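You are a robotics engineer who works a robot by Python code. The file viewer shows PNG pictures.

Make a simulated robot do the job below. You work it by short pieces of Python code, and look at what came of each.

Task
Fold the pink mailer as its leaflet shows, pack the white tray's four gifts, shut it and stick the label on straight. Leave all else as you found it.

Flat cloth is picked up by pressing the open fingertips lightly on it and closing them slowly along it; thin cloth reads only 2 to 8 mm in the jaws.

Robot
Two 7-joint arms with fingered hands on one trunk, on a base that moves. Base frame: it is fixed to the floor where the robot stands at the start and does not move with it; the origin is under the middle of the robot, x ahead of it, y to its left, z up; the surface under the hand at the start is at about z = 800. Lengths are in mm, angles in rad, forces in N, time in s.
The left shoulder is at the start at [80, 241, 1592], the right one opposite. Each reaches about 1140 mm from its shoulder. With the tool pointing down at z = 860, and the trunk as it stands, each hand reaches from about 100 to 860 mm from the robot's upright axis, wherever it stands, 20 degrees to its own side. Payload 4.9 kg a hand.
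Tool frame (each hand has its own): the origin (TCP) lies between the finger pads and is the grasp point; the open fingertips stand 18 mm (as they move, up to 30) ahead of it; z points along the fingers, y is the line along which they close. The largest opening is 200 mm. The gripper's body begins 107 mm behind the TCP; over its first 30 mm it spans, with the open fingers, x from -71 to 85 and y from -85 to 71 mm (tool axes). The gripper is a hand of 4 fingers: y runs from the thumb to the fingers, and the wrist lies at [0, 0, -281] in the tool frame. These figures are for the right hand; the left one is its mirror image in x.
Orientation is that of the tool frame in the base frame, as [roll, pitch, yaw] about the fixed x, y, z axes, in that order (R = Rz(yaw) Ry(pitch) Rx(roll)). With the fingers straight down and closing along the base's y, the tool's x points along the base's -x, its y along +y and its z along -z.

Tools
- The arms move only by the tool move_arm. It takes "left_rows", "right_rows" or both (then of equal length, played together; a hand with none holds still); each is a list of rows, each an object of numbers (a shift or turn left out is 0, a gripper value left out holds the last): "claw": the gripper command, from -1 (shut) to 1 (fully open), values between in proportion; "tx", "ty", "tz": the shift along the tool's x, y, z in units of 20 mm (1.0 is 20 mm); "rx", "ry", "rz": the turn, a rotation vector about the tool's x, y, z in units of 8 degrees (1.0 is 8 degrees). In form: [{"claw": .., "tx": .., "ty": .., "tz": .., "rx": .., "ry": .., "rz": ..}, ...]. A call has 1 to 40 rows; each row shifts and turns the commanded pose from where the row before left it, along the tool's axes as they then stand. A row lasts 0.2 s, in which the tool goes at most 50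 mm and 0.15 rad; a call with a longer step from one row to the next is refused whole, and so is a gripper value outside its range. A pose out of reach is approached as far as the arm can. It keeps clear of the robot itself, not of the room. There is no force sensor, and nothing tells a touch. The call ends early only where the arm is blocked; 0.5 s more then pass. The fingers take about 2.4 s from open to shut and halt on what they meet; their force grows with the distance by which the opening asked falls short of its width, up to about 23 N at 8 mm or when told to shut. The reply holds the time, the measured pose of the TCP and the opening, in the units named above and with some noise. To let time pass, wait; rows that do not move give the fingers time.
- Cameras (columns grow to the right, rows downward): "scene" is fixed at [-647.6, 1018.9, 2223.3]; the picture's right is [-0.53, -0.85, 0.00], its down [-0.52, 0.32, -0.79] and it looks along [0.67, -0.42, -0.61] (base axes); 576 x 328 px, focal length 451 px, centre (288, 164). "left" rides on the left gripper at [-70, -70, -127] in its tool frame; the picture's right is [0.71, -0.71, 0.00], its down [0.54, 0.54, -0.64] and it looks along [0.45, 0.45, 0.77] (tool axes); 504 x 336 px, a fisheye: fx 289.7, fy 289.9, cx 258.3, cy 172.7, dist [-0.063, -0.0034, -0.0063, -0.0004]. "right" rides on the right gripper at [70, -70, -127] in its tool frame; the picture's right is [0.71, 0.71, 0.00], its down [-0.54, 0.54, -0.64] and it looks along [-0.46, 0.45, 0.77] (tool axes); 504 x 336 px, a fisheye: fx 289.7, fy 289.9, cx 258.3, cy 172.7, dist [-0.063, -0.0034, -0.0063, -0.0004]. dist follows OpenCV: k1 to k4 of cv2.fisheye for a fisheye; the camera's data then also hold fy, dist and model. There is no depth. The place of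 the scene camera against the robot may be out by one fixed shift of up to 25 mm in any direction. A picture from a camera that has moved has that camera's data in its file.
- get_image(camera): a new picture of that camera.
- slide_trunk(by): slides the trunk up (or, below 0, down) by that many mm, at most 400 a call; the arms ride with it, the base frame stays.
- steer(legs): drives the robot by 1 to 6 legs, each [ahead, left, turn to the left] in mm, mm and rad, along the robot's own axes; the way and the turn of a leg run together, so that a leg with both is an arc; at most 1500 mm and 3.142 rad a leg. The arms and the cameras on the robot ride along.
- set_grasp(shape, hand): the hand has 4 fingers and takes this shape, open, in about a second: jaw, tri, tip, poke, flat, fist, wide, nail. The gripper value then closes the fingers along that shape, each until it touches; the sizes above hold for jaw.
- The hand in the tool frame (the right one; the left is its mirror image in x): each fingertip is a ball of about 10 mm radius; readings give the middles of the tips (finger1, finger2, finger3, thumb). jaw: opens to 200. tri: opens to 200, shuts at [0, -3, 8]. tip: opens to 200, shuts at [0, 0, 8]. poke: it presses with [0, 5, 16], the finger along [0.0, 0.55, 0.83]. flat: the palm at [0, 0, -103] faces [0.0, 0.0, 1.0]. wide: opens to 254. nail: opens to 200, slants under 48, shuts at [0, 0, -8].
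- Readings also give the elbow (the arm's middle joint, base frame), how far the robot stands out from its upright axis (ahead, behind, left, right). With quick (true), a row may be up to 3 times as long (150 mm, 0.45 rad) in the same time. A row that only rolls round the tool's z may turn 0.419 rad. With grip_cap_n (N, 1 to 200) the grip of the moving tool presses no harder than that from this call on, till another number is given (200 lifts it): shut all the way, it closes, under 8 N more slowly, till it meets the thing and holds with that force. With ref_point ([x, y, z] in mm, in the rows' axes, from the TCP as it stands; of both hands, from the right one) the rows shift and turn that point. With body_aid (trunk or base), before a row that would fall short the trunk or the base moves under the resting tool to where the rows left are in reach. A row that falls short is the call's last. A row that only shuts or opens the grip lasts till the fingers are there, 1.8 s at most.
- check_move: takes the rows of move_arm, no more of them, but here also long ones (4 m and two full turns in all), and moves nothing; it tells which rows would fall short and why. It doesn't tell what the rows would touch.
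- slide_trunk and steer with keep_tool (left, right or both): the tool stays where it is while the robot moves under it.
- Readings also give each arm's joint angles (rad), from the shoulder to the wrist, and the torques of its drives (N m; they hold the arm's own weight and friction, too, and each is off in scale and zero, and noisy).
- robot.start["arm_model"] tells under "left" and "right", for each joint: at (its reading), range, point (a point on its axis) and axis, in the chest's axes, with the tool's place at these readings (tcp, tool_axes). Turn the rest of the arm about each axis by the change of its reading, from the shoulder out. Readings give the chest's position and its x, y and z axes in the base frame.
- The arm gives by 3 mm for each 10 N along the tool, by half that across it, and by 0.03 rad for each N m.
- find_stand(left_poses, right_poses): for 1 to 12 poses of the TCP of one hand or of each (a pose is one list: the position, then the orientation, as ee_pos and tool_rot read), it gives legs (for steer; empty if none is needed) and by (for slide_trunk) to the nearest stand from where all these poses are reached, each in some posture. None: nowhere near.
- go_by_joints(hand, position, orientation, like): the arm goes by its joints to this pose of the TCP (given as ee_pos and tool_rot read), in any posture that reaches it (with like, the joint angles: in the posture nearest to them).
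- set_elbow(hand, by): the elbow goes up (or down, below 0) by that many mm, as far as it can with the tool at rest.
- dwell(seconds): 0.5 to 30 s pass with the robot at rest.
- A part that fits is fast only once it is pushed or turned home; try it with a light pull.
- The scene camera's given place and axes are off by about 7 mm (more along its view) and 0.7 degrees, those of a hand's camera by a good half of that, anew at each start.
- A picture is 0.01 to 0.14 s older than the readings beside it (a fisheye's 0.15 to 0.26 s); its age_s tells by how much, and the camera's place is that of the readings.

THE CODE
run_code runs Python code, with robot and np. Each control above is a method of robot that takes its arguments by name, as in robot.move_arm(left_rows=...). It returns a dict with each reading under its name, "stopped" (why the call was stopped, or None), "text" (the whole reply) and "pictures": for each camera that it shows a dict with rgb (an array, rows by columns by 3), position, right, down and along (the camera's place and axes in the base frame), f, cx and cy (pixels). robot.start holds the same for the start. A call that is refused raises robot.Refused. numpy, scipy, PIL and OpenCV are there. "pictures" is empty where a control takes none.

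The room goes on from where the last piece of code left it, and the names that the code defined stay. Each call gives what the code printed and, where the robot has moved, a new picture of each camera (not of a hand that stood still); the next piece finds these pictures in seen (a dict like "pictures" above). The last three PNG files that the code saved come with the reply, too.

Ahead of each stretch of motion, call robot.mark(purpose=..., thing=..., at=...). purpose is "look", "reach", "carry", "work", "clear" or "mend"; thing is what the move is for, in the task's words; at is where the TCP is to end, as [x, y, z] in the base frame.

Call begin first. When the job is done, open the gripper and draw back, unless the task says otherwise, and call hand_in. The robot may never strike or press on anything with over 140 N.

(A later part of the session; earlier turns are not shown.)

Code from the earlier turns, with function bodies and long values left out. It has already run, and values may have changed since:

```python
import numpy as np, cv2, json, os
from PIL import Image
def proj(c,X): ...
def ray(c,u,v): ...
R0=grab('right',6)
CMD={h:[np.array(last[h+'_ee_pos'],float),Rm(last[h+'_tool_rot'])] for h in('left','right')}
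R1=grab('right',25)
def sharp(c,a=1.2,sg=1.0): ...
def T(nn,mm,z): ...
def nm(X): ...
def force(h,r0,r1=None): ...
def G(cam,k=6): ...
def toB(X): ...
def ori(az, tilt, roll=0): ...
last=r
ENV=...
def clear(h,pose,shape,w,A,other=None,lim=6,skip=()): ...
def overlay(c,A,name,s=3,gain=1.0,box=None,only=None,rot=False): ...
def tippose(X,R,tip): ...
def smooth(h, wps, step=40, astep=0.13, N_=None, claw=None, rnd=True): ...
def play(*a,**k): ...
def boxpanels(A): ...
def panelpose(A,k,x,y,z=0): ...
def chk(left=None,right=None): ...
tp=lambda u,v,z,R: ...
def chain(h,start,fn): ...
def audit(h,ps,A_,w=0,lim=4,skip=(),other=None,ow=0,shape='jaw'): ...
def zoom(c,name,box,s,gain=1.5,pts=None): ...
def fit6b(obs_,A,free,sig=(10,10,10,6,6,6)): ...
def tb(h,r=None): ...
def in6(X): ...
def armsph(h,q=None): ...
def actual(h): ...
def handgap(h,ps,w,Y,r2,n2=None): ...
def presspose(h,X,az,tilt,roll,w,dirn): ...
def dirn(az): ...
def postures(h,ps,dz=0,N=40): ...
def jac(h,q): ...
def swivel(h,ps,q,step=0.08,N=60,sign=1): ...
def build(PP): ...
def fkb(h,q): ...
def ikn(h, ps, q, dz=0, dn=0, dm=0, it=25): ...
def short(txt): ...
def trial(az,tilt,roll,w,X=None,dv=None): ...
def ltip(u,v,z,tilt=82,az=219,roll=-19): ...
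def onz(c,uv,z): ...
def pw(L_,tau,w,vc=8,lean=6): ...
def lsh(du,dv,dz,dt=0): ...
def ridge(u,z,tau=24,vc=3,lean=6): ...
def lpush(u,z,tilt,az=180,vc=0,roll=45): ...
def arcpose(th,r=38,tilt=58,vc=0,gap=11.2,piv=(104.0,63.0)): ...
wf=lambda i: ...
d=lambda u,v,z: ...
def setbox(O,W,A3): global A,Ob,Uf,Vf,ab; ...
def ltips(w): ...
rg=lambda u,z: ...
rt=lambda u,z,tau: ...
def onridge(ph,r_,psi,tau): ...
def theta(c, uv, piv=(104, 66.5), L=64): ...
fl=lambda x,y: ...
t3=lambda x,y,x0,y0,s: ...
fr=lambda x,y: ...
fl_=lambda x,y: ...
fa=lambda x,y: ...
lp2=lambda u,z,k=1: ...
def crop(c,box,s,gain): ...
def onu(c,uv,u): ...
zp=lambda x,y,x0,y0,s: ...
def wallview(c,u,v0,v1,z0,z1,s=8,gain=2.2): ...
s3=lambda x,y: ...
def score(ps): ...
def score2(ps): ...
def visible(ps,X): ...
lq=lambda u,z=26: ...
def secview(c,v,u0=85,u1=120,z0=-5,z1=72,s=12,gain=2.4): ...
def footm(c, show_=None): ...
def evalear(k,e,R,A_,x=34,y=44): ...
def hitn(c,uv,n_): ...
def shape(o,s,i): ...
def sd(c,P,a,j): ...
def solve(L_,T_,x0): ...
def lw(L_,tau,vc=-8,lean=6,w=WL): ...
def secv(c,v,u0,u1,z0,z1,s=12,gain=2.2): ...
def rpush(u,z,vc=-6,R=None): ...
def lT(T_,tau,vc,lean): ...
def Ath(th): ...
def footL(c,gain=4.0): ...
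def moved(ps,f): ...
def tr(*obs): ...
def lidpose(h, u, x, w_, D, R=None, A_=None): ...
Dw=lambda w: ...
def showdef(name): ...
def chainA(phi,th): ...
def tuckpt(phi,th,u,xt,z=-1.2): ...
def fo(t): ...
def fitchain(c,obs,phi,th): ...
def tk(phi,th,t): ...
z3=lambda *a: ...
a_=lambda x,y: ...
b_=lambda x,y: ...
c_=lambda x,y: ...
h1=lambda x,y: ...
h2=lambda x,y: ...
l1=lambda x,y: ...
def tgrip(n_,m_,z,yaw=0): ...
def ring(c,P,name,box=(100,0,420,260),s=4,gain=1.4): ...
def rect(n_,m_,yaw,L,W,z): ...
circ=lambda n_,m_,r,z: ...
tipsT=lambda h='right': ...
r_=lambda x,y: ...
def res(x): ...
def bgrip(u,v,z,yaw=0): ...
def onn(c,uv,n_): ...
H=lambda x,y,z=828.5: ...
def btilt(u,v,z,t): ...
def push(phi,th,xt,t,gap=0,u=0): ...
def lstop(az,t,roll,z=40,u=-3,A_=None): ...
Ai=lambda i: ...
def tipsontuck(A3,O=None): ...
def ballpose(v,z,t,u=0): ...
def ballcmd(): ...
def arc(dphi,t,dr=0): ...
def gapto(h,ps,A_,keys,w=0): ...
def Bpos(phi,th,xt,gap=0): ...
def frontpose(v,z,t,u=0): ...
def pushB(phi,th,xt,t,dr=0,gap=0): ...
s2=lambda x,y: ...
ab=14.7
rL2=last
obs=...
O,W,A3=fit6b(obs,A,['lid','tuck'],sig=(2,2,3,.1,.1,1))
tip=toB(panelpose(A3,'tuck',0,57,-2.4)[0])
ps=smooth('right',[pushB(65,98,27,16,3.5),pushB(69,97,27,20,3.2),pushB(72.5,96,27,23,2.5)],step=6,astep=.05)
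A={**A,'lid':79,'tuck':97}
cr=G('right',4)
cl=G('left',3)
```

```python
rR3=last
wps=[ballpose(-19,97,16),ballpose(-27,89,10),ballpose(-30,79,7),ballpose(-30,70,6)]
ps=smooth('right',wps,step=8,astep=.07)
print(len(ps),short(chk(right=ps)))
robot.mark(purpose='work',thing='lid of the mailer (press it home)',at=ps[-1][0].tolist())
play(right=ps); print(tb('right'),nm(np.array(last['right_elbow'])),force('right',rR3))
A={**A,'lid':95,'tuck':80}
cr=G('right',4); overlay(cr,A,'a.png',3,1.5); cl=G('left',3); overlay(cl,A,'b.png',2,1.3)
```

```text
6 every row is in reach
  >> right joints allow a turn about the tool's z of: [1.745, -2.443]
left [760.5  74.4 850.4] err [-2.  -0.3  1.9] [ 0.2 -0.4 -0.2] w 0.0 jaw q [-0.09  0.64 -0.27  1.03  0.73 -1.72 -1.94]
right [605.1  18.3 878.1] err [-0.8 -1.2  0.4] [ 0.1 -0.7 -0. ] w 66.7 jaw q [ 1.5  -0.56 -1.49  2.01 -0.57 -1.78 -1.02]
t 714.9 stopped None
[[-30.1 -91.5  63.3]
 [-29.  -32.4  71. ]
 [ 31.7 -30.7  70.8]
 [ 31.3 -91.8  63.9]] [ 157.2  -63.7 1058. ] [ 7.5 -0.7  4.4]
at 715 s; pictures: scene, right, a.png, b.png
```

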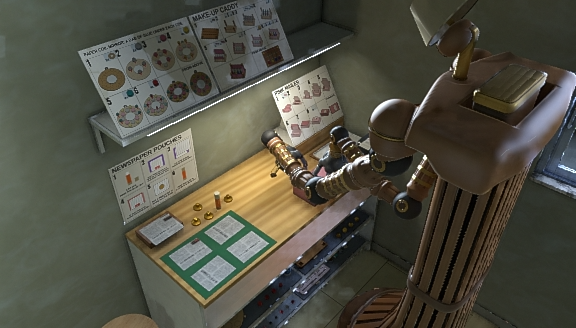

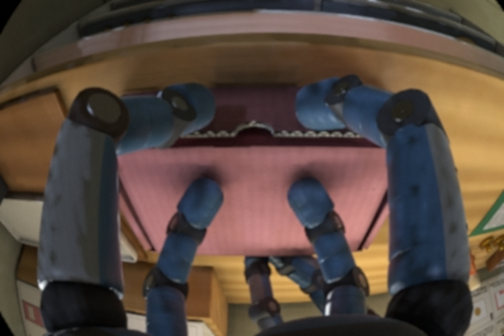

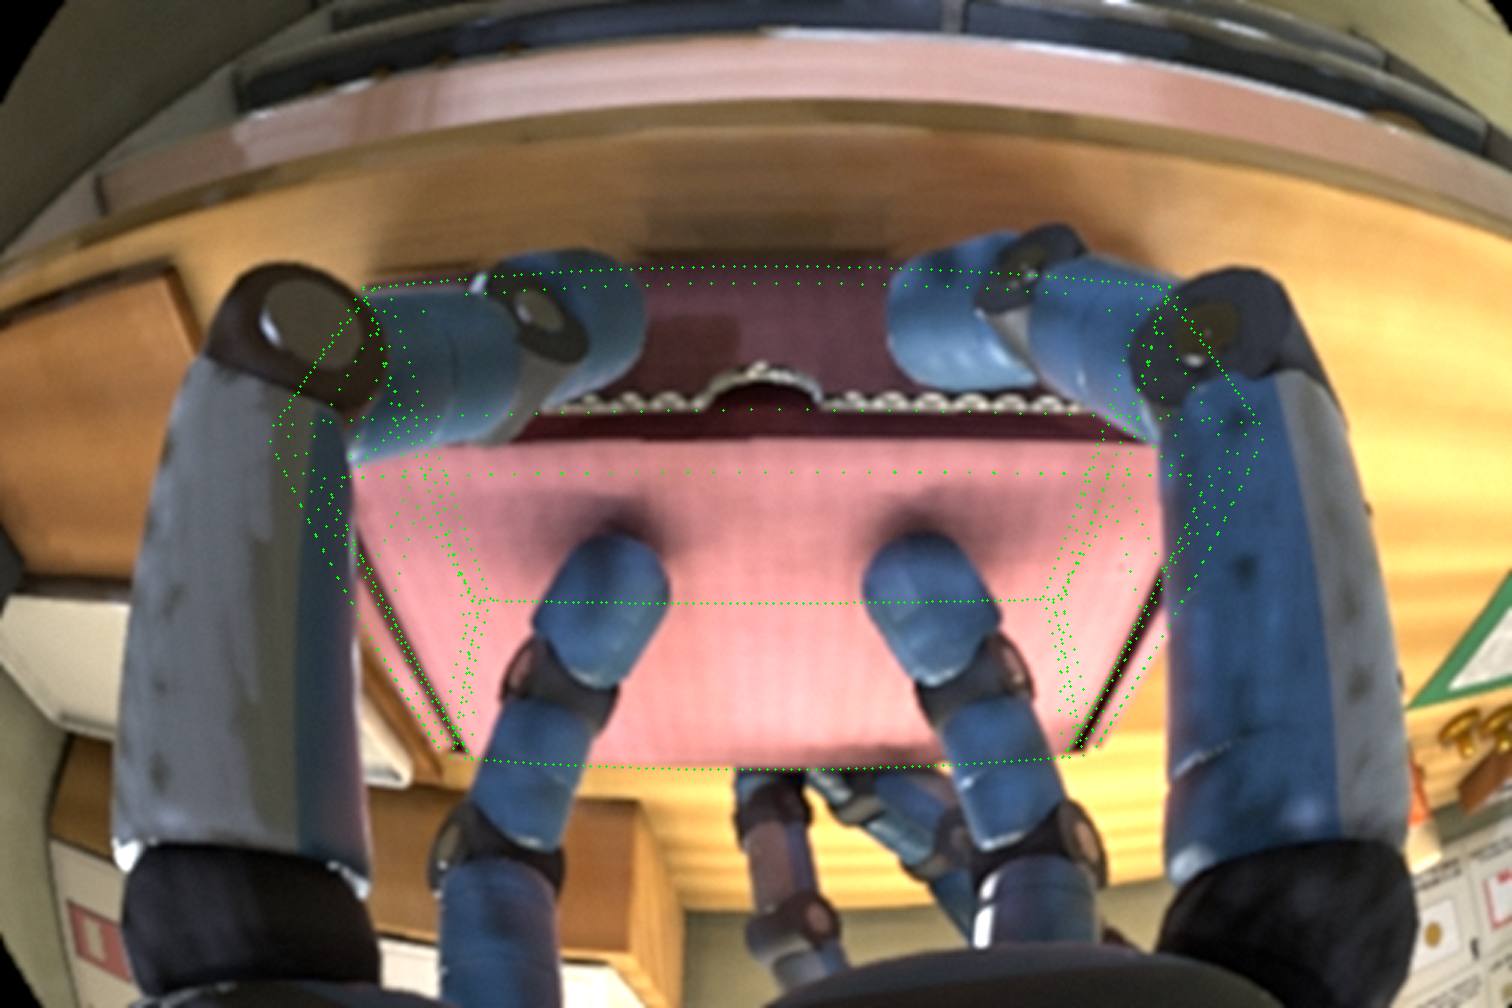

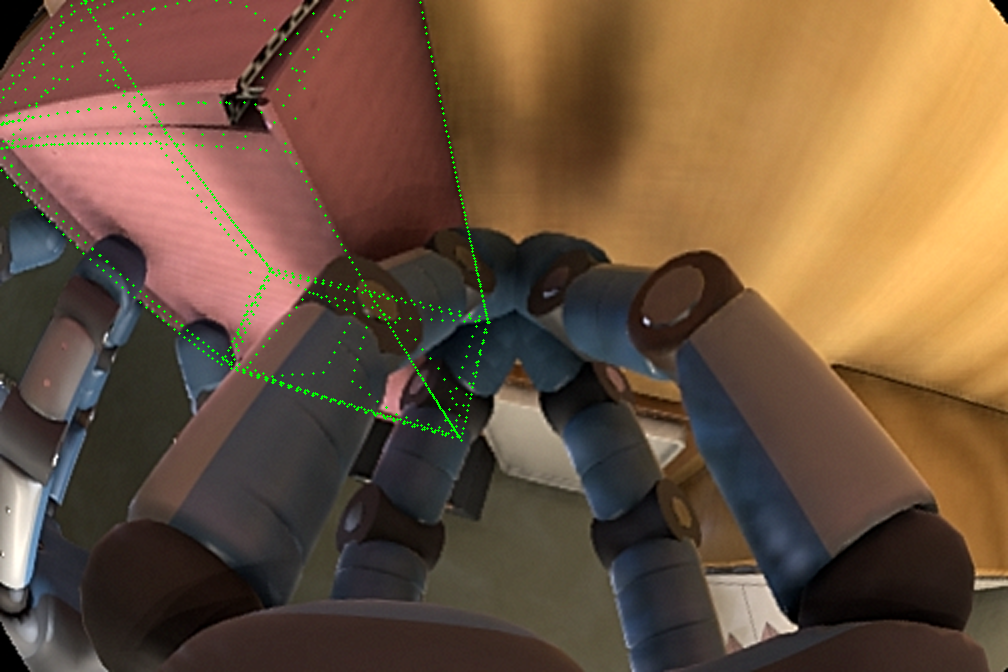

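```python
ps=smooth('right',[ballpose(-30,80,7),ballpose(-26,100,10)],step=8,astep=.07)
robot.mark(purpose='clear',thing='lid of the mailer',at=ps[-1][0].tolist())
play(right=ps); print(tb('right'))
cr=G('right',4); overlay(cr,A,'a.png',3,1.5); cl=G('left',3); overlay(cl,A,'b.png',3,1.3,box=(0,0,260,240))
```

```text
>> right joints allow a turn about the tool's z of: [1.745, -2.443]
left [761.   74.4 850.2] err [-1.5 -0.3  1.7] [ 0.2 -0.2 -0.2] w 0.0 jaw q [-0.09  0.64 -0.27  1.03  0.73 -1.72 -1.94]
right [608.4  19.2 903.5] err [-1.1 -1.2 -2. ] [-0.4 -0.2  0.1] w 66.8 jaw q [ 1.47 -0.56 -1.5   2.08 -0.57 -1.78 -1.02]
t 716.1 stopped None
[[-30.  -87.4  86.8]
 [-29.8 -27.3  96.8]
 [ 30.9 -27.9  98.1]
 [ 31.4 -87.6  87.7]]
at 716 s; pictures: scene, right, a.png, b.png
```

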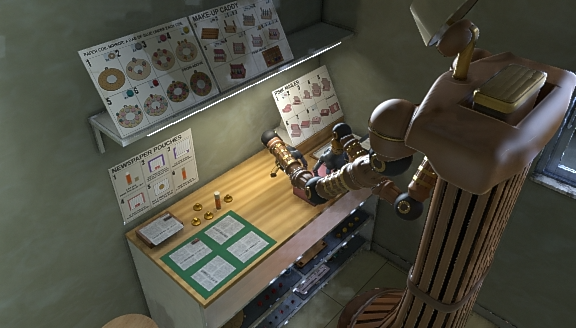

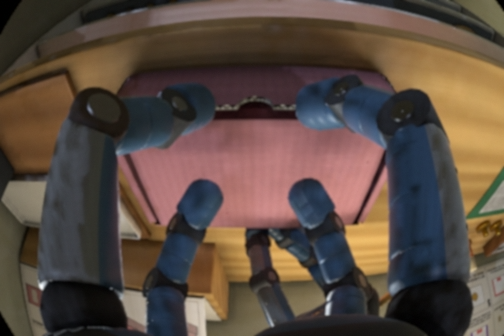

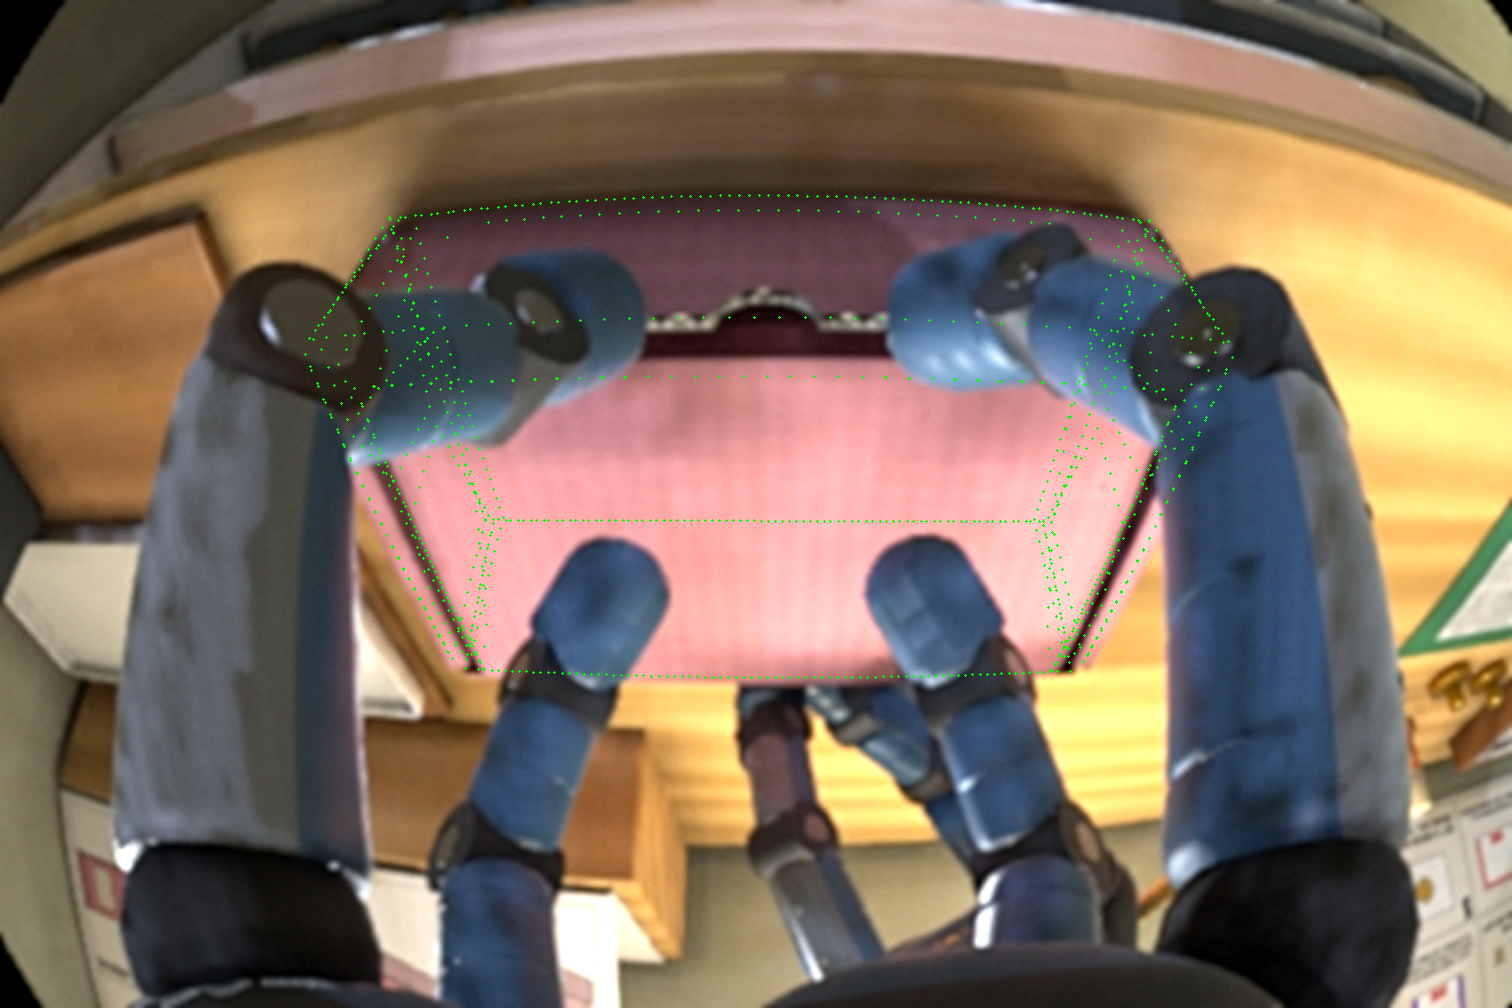

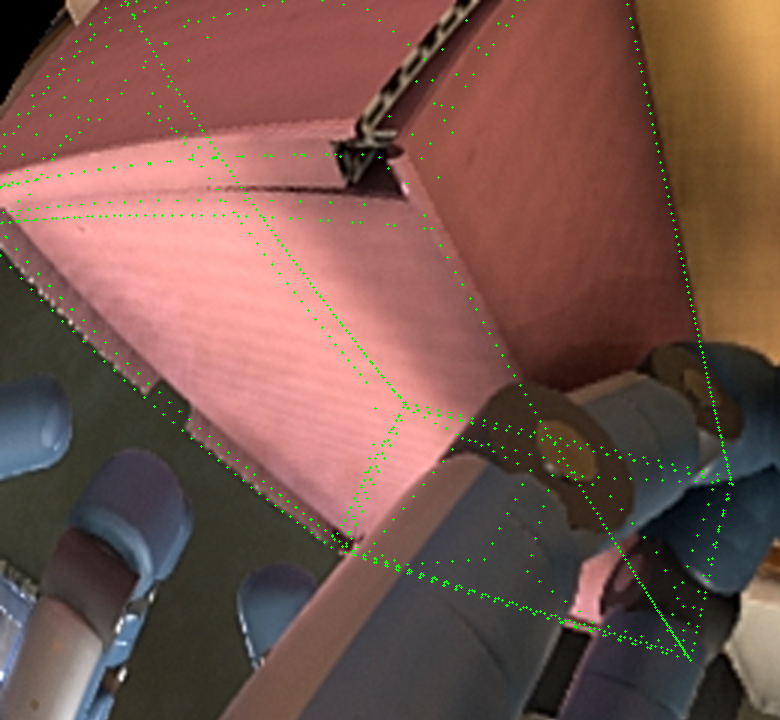

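```python
A={**A,'lid':97,'tuck':78}
def oriT(az,t,roll): return ori(az-(ab-15),t,roll)
def tT(n_,m_,z,R): return tippose(T(n_,m_,z),R,[0,0,8])
ENV['board']=([565,-628,800],[865,-307,813]); ENV['disp']=([585,-606,800],[693,-497,886])
for sk in (0,15):
    Rk=oriT(180+sk,80,-135)
    w1=[tT(636,-260,950,oriT(215,30,170)),tT(636,-370,925,oriT(190+sk,62,-150)),tT(636,-420,896,Rk),tT(636,-482,887,Rk)]
    w2=[tT(636,-440,915,Rk),tT(625,-330,950,oriT(215+sk,78,-135)),tT(615,-200,940,oriT(255+sk,75,-135)),tp(20,-30,86,ori(270+sk,72,-135))]
    ps=smooth('right',w1,step=40,astep=.3); ps2=chain('right',w1[-1],lambda:smooth('right',w2,step=40,astep=.3))
    print(sk,len(ps),len(ps2),chk(right=ps)[:300]); print('   ',chk(right=ps+ps2)[:400])
    print(clear('right',w1[-1],'jaw',36,A,lim=25),clear('right',w2[-1],'jaw',0,A,lim=25))
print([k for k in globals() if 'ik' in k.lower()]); showdef('fkw')
```

```text
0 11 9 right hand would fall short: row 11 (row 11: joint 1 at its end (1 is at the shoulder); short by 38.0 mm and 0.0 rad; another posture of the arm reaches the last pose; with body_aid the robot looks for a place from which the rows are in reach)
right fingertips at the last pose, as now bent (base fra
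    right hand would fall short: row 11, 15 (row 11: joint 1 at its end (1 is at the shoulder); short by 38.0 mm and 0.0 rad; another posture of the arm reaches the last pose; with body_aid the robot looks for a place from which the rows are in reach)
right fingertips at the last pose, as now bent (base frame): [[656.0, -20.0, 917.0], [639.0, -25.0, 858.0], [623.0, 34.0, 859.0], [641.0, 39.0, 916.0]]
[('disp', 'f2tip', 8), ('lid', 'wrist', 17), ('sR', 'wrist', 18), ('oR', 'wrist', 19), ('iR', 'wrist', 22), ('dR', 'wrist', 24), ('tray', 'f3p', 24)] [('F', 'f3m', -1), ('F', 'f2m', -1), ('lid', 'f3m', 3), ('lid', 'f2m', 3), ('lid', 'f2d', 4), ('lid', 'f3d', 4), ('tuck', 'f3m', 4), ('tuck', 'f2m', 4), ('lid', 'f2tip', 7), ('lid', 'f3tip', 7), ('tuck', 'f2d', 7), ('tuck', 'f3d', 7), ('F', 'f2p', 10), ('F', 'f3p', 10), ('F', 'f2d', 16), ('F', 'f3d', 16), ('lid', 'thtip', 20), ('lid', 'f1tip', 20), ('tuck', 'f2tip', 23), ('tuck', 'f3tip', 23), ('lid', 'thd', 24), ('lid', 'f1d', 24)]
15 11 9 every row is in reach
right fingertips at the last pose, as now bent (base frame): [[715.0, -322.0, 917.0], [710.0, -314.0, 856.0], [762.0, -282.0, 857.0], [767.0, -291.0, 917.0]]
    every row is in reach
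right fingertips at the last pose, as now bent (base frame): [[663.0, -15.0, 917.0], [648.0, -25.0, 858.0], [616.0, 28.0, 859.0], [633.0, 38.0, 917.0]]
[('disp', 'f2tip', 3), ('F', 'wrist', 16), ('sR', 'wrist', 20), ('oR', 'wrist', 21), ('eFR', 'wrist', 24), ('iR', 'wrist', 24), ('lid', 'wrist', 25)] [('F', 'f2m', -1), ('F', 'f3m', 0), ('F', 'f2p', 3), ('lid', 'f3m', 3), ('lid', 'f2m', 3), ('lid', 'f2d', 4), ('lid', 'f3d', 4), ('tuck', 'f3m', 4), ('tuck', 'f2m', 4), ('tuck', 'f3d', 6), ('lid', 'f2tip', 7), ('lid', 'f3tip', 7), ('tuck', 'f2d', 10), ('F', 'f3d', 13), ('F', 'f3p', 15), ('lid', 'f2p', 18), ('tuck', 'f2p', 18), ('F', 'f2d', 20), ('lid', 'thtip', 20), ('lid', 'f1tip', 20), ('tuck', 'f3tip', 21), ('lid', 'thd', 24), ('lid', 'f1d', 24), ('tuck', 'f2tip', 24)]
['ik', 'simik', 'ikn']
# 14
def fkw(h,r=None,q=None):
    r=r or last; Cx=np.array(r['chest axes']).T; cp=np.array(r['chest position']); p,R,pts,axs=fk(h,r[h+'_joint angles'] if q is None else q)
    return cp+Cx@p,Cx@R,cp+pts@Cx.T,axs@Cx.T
at 716 s; pictures: scene
```

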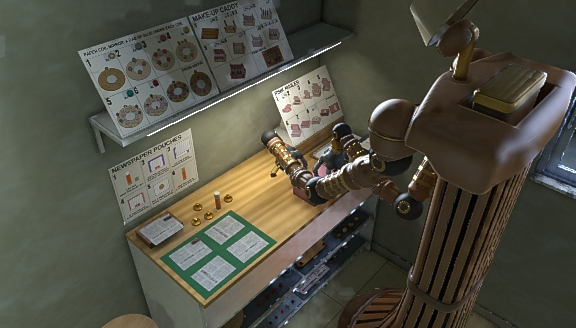

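```python
for nme in ['G','zoom','play','smooth','tT','tp','oriT','ori','tippose','Dw','chk','short','clear','audit','ring','rect','tr','fit6b','overlay','ortho']:
    try:
        showdef(nme)
    except Exception as e:
        print(nme,'ERR',e)
```

```text
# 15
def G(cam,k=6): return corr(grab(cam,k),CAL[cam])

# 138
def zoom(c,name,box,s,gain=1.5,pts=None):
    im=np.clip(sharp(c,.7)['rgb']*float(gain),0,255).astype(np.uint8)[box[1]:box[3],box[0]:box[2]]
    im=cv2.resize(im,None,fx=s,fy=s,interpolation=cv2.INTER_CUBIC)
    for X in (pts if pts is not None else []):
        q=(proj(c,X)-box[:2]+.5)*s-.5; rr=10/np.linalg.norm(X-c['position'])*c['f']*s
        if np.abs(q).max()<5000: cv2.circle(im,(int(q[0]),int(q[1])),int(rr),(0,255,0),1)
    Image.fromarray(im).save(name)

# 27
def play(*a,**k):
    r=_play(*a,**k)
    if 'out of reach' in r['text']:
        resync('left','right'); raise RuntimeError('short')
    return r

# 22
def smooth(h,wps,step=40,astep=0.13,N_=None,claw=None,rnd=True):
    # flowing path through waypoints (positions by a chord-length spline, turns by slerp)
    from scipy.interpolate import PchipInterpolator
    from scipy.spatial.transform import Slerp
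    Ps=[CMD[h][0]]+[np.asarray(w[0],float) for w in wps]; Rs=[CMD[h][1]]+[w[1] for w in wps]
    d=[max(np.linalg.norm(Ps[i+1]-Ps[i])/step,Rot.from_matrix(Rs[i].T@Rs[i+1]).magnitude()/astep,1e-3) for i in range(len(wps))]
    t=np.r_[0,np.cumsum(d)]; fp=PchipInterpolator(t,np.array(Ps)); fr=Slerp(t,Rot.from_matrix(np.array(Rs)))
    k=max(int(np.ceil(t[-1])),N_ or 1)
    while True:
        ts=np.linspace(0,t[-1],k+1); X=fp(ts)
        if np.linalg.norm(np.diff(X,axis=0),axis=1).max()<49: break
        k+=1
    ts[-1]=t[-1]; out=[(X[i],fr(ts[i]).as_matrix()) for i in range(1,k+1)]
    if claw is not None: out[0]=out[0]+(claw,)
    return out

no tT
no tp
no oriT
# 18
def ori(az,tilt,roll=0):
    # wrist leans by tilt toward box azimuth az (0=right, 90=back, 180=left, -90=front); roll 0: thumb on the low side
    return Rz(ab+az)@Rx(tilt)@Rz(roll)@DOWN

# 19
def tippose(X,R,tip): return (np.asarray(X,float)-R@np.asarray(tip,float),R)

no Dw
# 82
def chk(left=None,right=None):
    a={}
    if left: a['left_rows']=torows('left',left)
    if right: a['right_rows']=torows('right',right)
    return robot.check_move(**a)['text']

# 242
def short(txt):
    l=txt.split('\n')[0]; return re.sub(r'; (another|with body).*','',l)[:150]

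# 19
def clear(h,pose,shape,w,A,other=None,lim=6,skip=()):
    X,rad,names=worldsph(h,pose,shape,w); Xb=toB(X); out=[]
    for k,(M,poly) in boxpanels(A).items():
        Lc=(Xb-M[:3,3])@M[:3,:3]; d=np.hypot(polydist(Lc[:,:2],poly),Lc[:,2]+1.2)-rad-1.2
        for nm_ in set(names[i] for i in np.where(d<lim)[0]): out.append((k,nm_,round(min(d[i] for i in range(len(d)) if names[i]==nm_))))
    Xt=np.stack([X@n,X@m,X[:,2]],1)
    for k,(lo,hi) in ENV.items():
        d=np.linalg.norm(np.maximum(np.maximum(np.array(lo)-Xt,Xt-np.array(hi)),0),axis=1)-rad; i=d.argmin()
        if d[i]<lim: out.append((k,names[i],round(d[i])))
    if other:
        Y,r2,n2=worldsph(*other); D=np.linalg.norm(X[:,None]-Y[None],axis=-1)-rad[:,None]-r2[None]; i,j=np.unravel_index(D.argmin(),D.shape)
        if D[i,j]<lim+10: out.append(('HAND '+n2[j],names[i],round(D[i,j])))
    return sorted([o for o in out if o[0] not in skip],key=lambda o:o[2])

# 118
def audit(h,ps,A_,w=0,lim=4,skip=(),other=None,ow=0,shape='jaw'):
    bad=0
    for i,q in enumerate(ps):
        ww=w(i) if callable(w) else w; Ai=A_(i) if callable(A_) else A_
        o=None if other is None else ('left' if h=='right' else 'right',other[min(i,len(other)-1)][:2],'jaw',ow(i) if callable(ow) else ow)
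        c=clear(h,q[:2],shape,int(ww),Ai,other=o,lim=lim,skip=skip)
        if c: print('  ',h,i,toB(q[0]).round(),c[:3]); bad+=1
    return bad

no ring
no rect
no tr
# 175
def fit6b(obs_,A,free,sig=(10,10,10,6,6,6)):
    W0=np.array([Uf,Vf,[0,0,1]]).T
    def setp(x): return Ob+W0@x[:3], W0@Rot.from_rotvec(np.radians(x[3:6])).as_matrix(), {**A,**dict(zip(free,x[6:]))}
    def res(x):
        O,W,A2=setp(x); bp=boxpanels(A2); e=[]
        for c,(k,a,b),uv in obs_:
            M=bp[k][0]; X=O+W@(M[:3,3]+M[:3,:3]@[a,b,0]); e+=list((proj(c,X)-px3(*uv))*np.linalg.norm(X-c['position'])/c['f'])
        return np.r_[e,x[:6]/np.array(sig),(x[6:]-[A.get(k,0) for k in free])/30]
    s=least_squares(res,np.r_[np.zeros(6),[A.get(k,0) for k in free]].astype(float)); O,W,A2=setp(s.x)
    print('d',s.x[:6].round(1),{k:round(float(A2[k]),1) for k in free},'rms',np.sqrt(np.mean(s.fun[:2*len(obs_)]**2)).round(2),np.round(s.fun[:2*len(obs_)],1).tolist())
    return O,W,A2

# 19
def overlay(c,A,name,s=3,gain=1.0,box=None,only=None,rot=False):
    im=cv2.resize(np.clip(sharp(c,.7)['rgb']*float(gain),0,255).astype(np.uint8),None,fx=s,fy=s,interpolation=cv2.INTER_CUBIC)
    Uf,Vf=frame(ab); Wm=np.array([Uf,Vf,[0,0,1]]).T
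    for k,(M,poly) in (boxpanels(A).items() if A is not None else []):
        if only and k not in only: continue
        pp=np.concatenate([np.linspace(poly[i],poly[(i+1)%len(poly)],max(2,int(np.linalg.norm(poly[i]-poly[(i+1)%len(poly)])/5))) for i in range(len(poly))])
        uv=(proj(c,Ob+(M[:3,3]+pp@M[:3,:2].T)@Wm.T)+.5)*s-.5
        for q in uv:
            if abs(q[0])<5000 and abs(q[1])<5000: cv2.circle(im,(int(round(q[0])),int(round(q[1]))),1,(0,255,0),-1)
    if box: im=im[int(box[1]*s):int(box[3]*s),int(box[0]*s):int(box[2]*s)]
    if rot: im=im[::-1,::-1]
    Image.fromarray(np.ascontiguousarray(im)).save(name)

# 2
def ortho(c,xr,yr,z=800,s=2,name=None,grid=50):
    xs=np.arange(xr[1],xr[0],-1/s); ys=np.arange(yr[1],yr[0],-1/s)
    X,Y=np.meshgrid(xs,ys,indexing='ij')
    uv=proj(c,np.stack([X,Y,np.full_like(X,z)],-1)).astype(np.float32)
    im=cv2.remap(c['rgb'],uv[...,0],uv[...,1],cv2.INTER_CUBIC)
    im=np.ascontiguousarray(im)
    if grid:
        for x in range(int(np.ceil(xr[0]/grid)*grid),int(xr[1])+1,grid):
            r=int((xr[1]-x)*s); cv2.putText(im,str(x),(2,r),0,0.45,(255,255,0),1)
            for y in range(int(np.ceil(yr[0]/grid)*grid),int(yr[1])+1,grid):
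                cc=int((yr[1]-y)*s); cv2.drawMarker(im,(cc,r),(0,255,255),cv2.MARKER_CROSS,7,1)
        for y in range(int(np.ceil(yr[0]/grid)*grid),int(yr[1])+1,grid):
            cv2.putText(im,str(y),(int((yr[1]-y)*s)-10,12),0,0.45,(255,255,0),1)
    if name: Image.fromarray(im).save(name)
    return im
at 716 s; pictures: none, as the robot has not moved
```

```python
CS=G('scene',8); CRn=G('right',6); CLn=G('left',6)
zoom(R1,'a.png',(0,0,504,336),2.5,1.2)
zoom(R0,'b.png',(0,0,504,336),2.5,1.2)
zoom(CS,'c.png',(150,40,450,260),4,1.2)
print(nm(R0['position']),nm(R1['position']))
print(ENV)
```

```text
[ 512.7 -413.2 1119. ] [ 672.1 -418.6 1169.2]
{'block': ([888, -650, 800], [1085, -208, 903]), 'shelf': ([850, -720, 1350], [1090, 640, 1390]), 'wall': ([1075, -800, 0], [1200, 900, 2000]), 'table': ([544, -720, 700], [1085, 660, 800]), 'weight': ([893, 180, 800], [943, 230, 840]), 'glue': ([900, 248, 800], [930, 278, 905]), 'leaf1': ([915, -650, 900], [1085, -222, 1000]), 'leaf2': ([960, -650, 1000], [1085, -222, 1170]), 'tray': ([712, -622, 800], [846, -312, 830]), 'disp': ([585, -606, 800], [693, -497, 886]), 'rwall': ([-500, -900, 0], [1200, -660, 2500]), 'board': ([565, -628, 800], [865, -307, 813])}
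at 716 s; pictures: a.png, b.png, c.png
```

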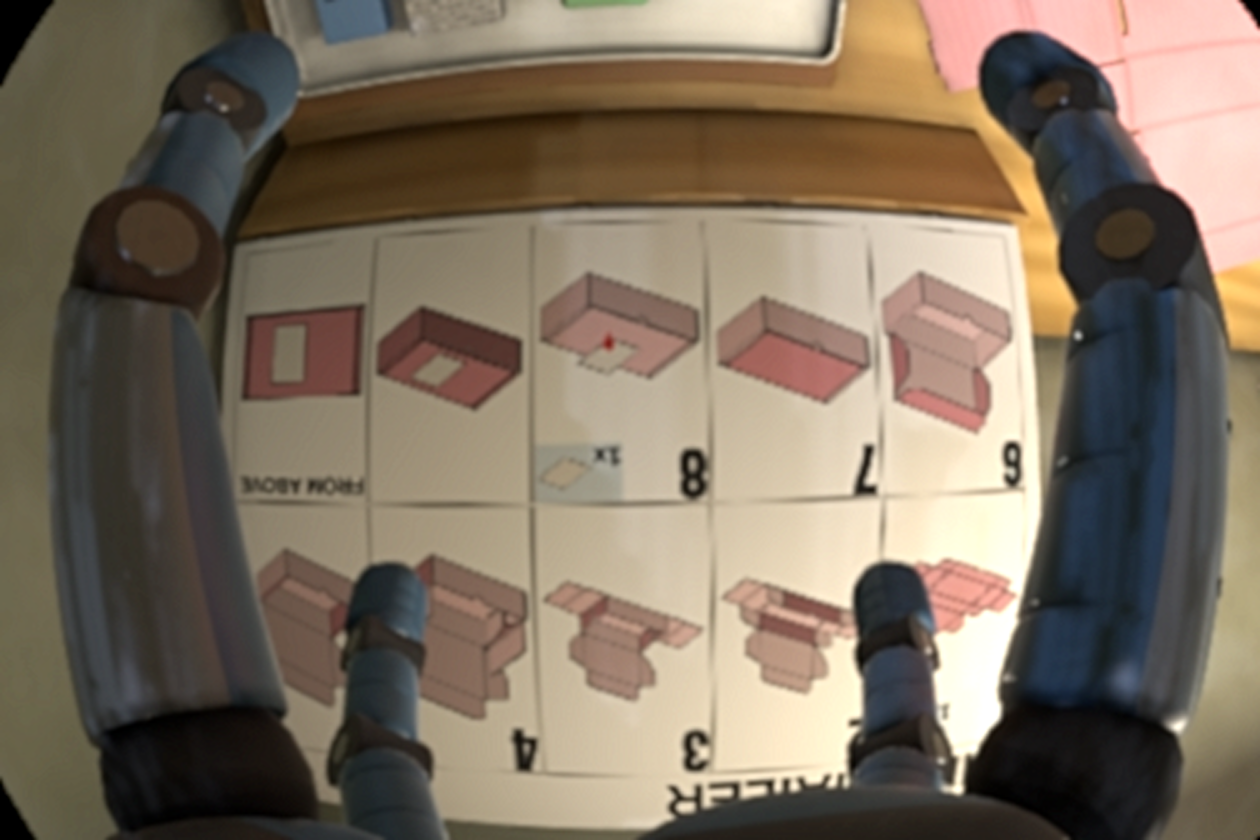

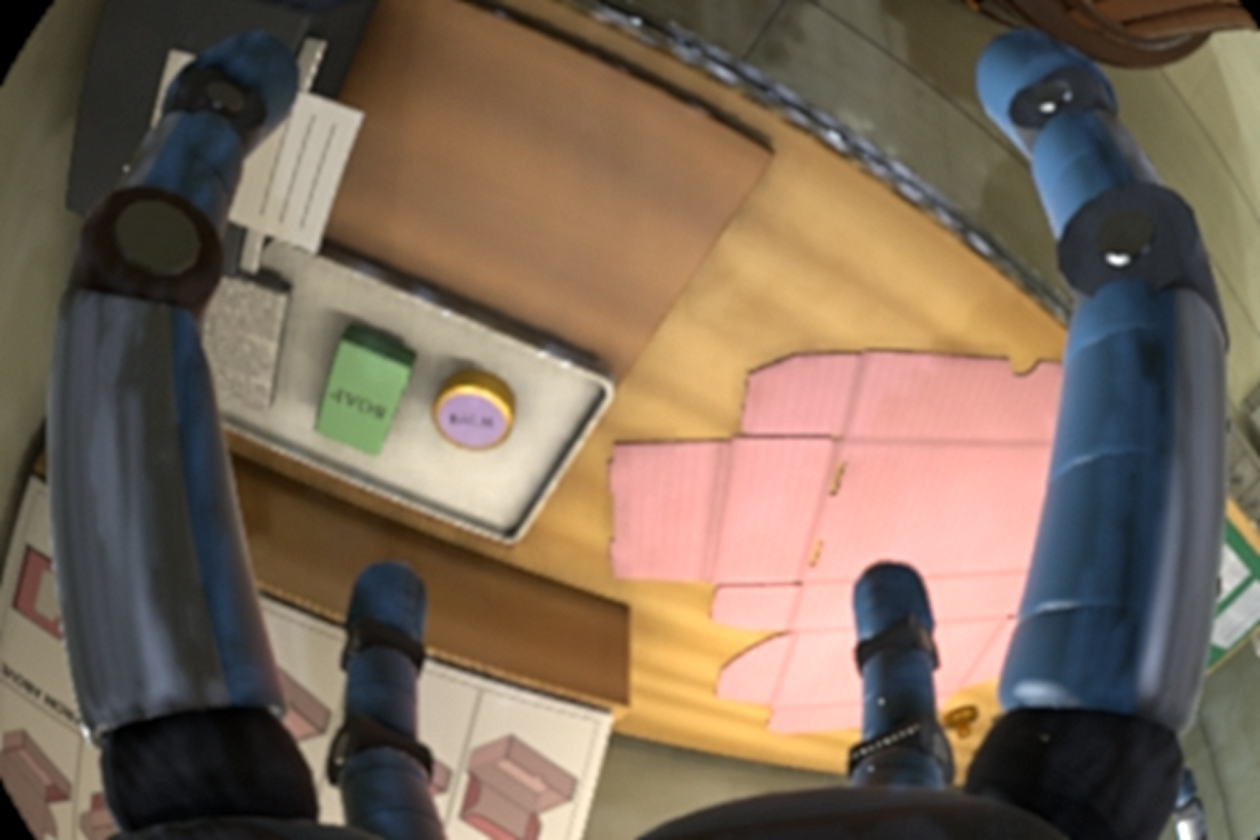

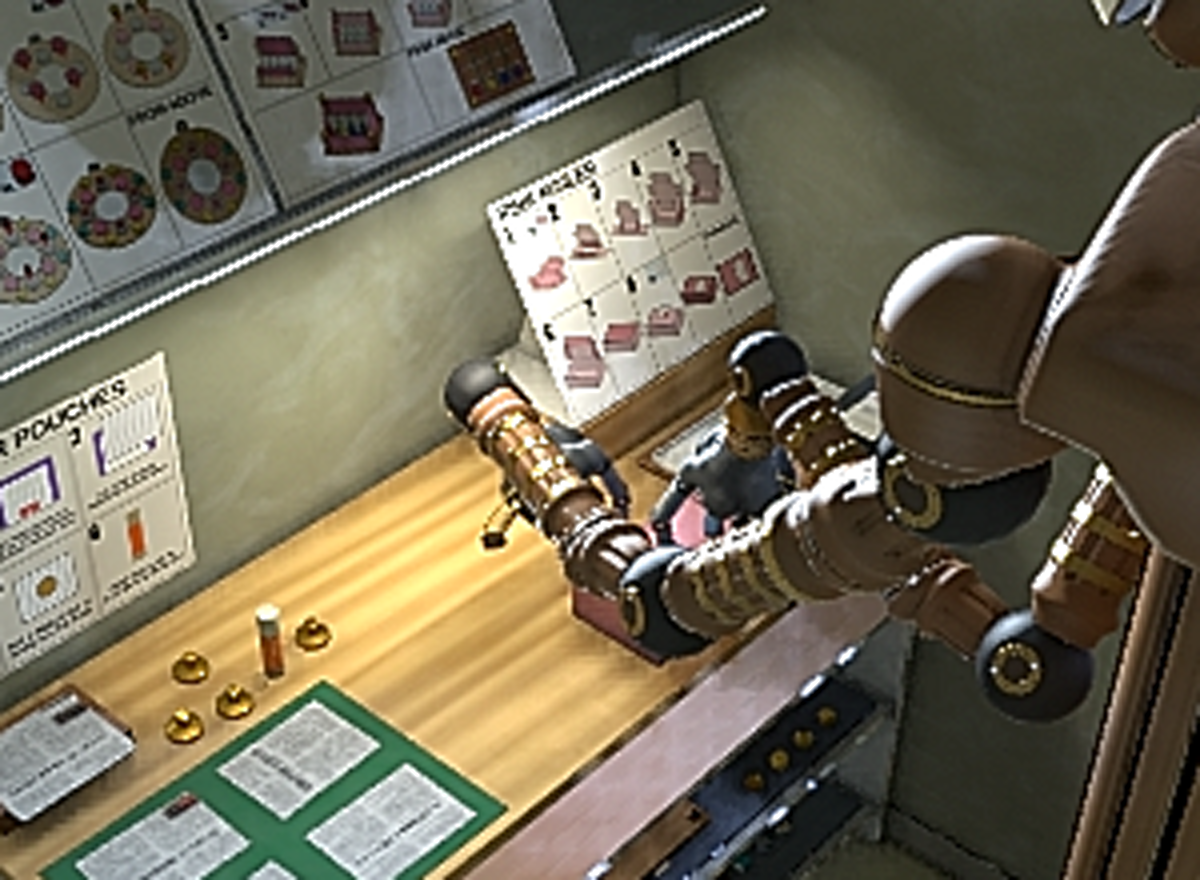

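```python
def undist(c,ctr,f=900,W=900,H=700,rot=True):
    d=ray(c,*ctr); z=d/np.linalg.norm(d); x=c['right']-z*(c['right']@z); x/=np.linalg.norm(x); y=np.cross(z,x)
    if rot: x,y=-x,-y
    uu,vv=np.meshgrid(np.arange(W)-W/2,np.arange(H)-H/2)
    X=c['position']+300*(z+uu[...,None]/f*x+vv[...,None]/f*y)
    uv=proj(c,X).astype(np.float32)
    return cv2.remap(np.clip(sharp(c,.7)['rgb'],0,255).astype(np.uint8),uv[...,0],uv[...,1],cv2.INTER_CUBIC)
im=undist(R1,(150,145),f=2200,W=1300,H=800); Image.fromarray(im).save('a.png')
zoom(CRn,'b.png',(0,0,504,336),2.5,1.2)
zoom(CLn,'c.png',(0,0,504,336),2.5,1.2)
```

```text
at 716 s; pictures: a.png, b.png, c.png
```

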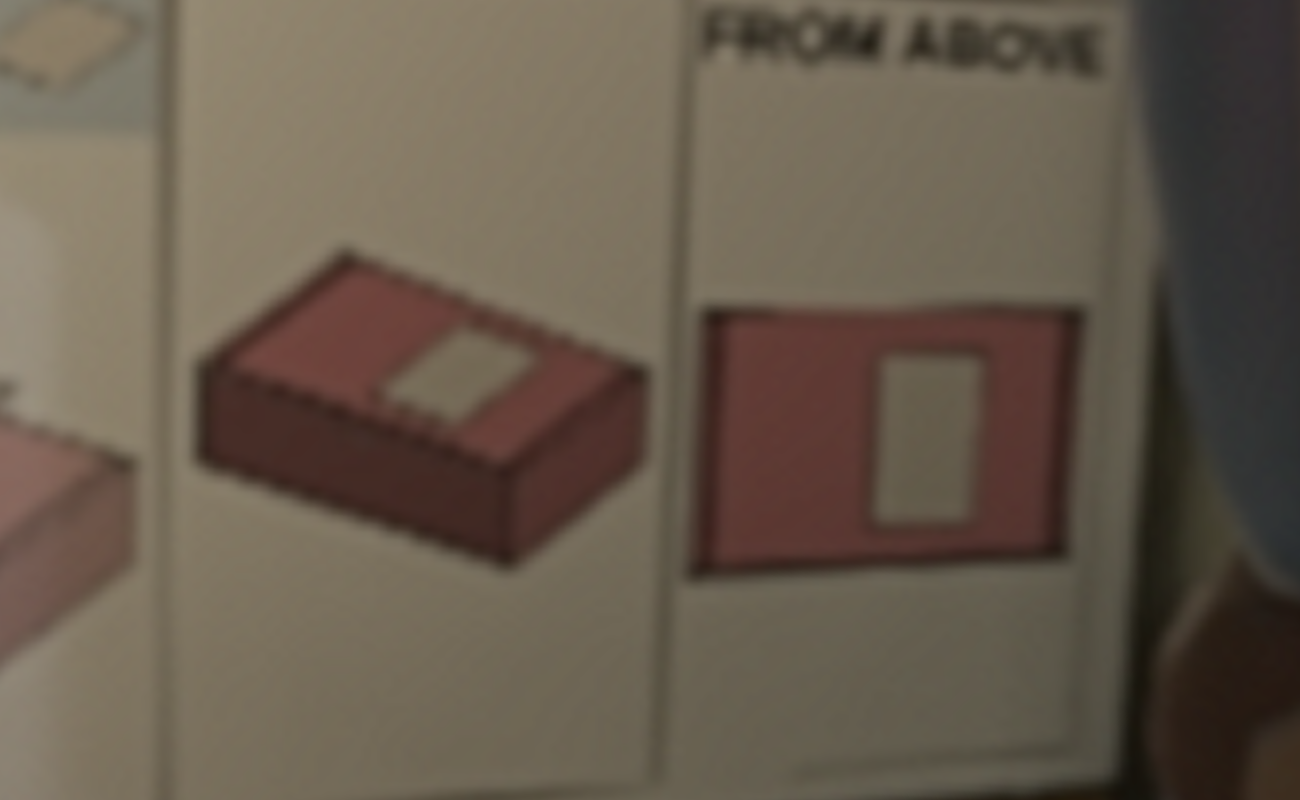

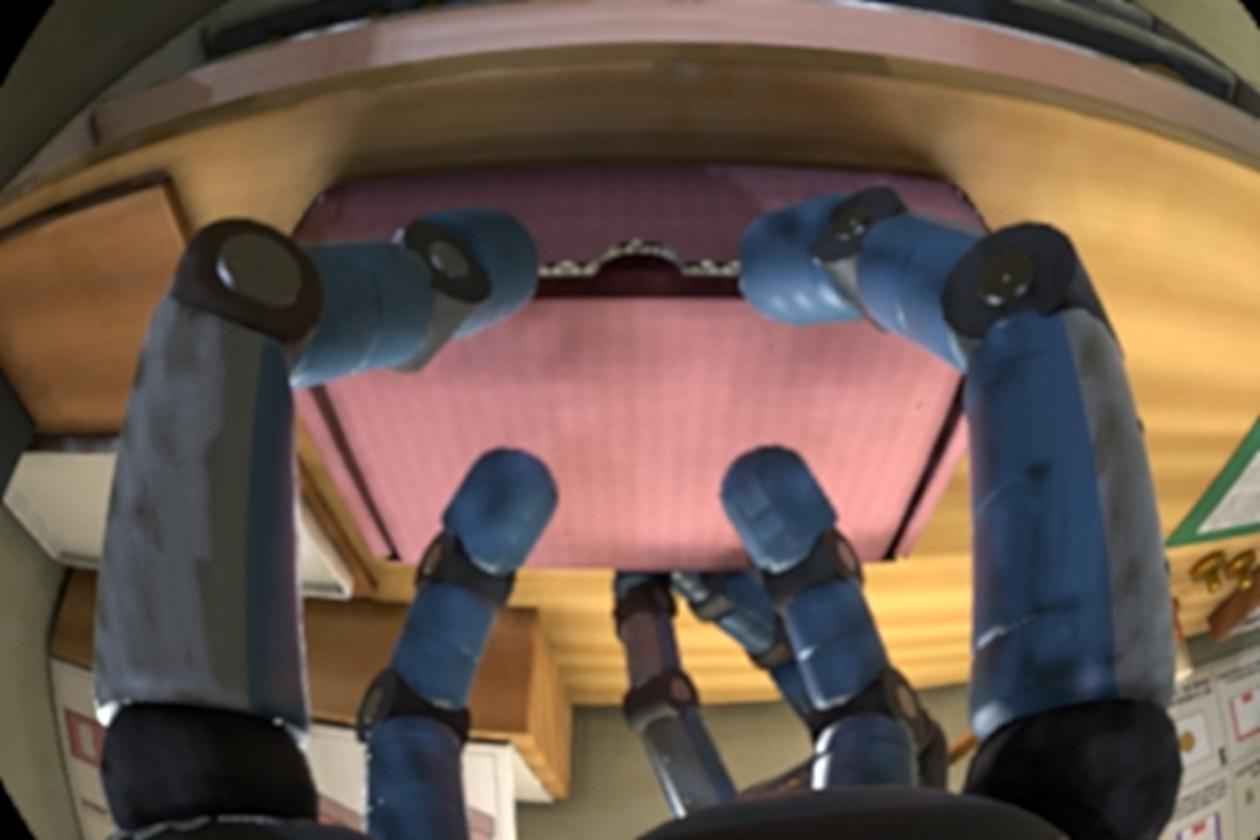

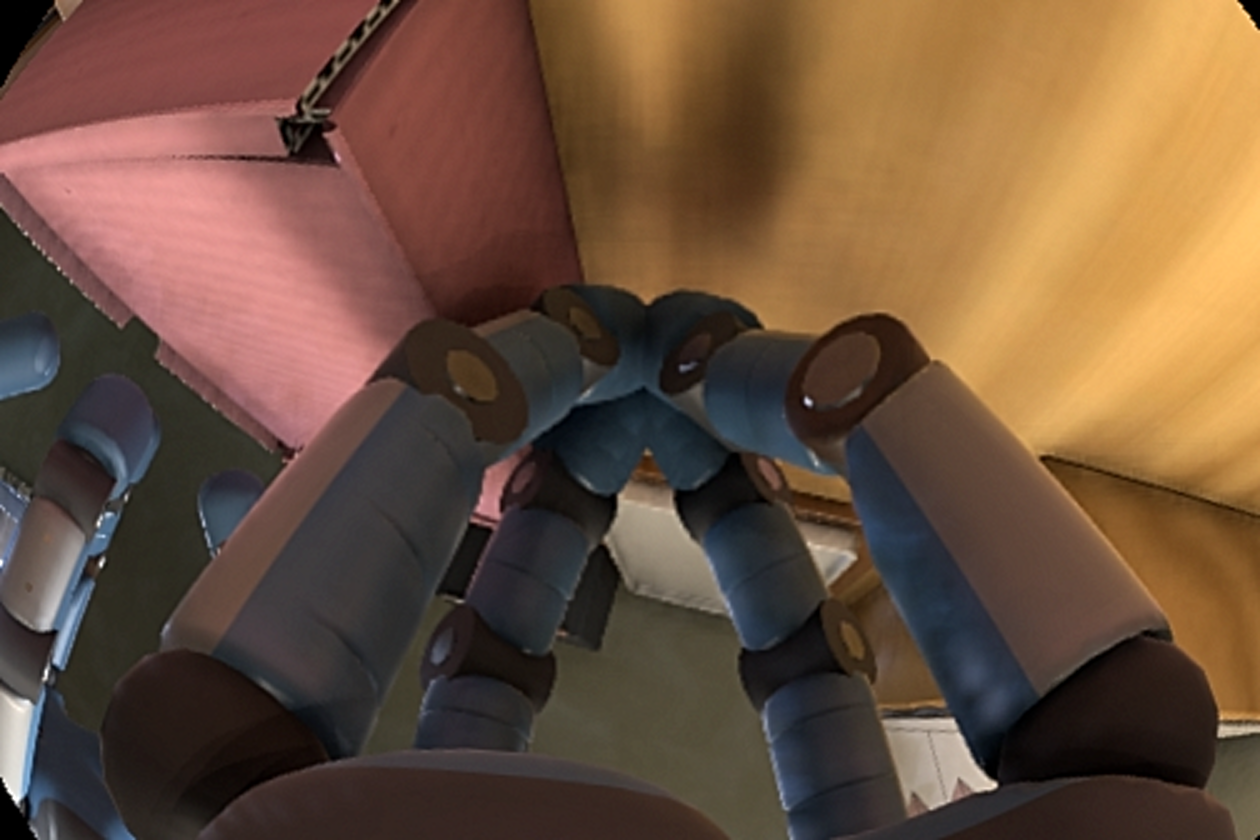

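```python
bp=boxpanels(A)
for k,(M,poly) in bp.items():
    W_=M[:3,3]+poly@M[:3,:2].T
    print(k,W_.min(0).round(1),W_.max(0).round(1))
src=np.float32([[703,310],[1083,308],[1066,556],[690,579]])
H=cv2.getPerspectiveTransform(src,np.float32([[-1,1],[1,1],[1,-1],[-1,-1]]))
lab=cv2.perspectiveTransform(np.float32([[[877,350],[986,347],[974,527],[869,531]]]),H)[0]
print(lab, lab.mean(0))
print(A); print(last['text'])
```

```text
base [-109.5  -67.5    0. ] [109.5  67.5   0. ]
F [-106.  -73.    0.] [106.  -67.5  63.3]
eFL [-108.2  -72.7    1.5] [-106.    -4.4   59.8]
eFR [106.  -72.7   1.5] [108.2  -4.4  59.8]
B [-106.    67.5    0. ] [106.   73.   63.3]
eBR [106.    4.4   1.5] [108.2  72.7  59.8]
eBL [-107.1    4.4    1.5] [-106.    72.7   59.8]
lid [-98.5 -56.9  58.7] [98.5 73.  63.3]
tuck [-93.  -66.8   2.6] [ 93.  -56.9  58.7]
dR [ 98.5 -50.9   6.7] [100.3  72.   63.2]
dL [-98.5 -50.9   6.6] [-97.6  72.   63.2]
oR [109.5 -68.    0. ] [109.5  68.   62.5]
sR [101.  -64.   62.5] [109.5  64.   62.5]
iR [101.  -64.    1.5] [101.   64.   62.5]
oL [-109.5  -68.     0. ] [-109.5   68.    62.5]
sL [-109.5  -64.    62.5] [-101.    64.    62.5]
iL [-101.   -64.     1.5] [-101.    64.    62.5]
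[[-0.11268362  0.6879465 ]
 [ 0.4708608   0.69939315]
 [ 0.46771762 -0.7222503 ]
 [-0.0997441  -0.7095853 ]] [ 0.18153769 -0.011124  ]
{'B': 85, 'lid': 97, 'F': 85, 'eFL': 88, 'eBL': 89, 'eFR': 88, 'eBR': 88, 'oR': 90, 'sR': 90, 'iR': 90, 'oL': 90, 'sL': 90, 'iL': 90, 'dL': 91, 'dR': 88, 'tuck': 78}
time: 716.1
left_ee_pos: [761.0, 74.4, 850.2]
left_tool_rot: [2.586, -0.143, -0.466]
left_grip_width: 0.0
left_shape: jaw
left_fingertips: [[-8.3, 2.0, 9.8], [-0.1, 10.7, 8.8], [10.1, 2.6, 10.1], [-0.2, -6.5, 8.8]]
left_joint angles: [-0.094, 0.635, -0.271, 1.03, 0.726, -1.719, -1.937]
left_joint torques: [0.05, 32.03, 3.39, 13.47, 1.26, -0.09, 0.09]
left_elbow: [379.4, 241.8, 1099.1]
right_ee_pos: [608.4, 19.2, 903.5]
right_tool_rot: [3.022, 0.13, 2.607]
right_grip_width: 66.8
right_shape: jaw
right_fingertips: [[43.3, 0.6, 8.3], [0.0, 43.4, 9.0], [-42.6, 0.1, 8.1], [0.0, -43.0, 7.8]]
right_joint angles: [1.468, -0.562, -1.501, 2.077, -0.574, -1.782, -1.018]
right_joint torques: [-0.24, -14.86, -3.67, 13.32, 0.01, 0.34, -0.45]
right_elbow: [162.3, -21.9, 1058.2]
right joints allow a turn about the tool's z of: [1.745, -2.443]
trunk travel left (down, up): [-454.0, 386.0]
robot x, y, heading: [66.0, -44.8, 0.253]
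stands out: [832.0, 300.0, 327.0, 335.0]
chest position: [71.3, -42.6, 1436.1]
chest axes: [[0.9682, 0.2503, -0.0039], [-0.2503, 0.9682, -0.0006], [0.0036, 0.0015, 1.0]]
at 716 s; pictures: none, as the robot has not moved
```

```python
print(tb('left')); print(tb('right'))
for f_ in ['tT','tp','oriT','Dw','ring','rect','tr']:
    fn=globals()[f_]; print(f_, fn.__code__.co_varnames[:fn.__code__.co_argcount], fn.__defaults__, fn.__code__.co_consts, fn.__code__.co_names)
print([ (w,round(Dw(w),1)) for w in (0,8,20,36,45,60)])
sk=15
Rk=oriT(180+sk,80,-135)
w1=[tT(636,-260,950,oriT(215,30,170)),tT(636,-370,925,oriT(190+sk,62,-150)),tT(636,-420,896,Rk),tT(636,-482,887,Rk)]
ps=smooth('right',w1,step=40,astep=.135)
print(len(ps),short(chk(right=ps)))
audit('right',ps,A,w=40,lim=8,other=[CMD['left']],ow=0)
for t in (10,15,20):
    RLp=ori(90,t,45)
    pl=smooth('left',[tp(-9,112,85,ori(135,28,0)),tp(10,70,110,RLp),tp(20,30,76,RLp)],step=30)
    print(t,len(pl),short(chk(left=pl)))
```

```text
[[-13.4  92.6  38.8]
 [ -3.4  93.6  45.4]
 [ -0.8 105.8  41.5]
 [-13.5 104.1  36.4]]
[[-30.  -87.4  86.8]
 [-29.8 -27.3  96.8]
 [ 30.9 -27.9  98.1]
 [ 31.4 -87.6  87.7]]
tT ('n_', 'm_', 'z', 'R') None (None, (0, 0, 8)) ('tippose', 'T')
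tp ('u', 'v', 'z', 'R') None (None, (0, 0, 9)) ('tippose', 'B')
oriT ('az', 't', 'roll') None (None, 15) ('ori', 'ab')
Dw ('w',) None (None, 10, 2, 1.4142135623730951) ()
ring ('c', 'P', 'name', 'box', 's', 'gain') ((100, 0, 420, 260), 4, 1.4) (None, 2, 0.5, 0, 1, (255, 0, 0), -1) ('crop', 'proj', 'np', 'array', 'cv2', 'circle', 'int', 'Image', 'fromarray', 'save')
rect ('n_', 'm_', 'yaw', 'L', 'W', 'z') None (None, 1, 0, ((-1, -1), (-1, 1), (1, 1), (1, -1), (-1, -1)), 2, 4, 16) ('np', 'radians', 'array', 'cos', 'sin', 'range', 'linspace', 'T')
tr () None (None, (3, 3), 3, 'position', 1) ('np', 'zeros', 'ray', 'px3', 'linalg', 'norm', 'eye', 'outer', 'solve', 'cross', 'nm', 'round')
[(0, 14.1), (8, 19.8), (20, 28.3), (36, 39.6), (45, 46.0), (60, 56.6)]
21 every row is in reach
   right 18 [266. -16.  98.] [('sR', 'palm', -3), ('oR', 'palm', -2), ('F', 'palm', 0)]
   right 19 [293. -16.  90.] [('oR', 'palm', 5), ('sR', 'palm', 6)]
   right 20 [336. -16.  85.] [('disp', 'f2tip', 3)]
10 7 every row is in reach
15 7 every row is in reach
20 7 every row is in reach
at 716 s; pictures: scene
```

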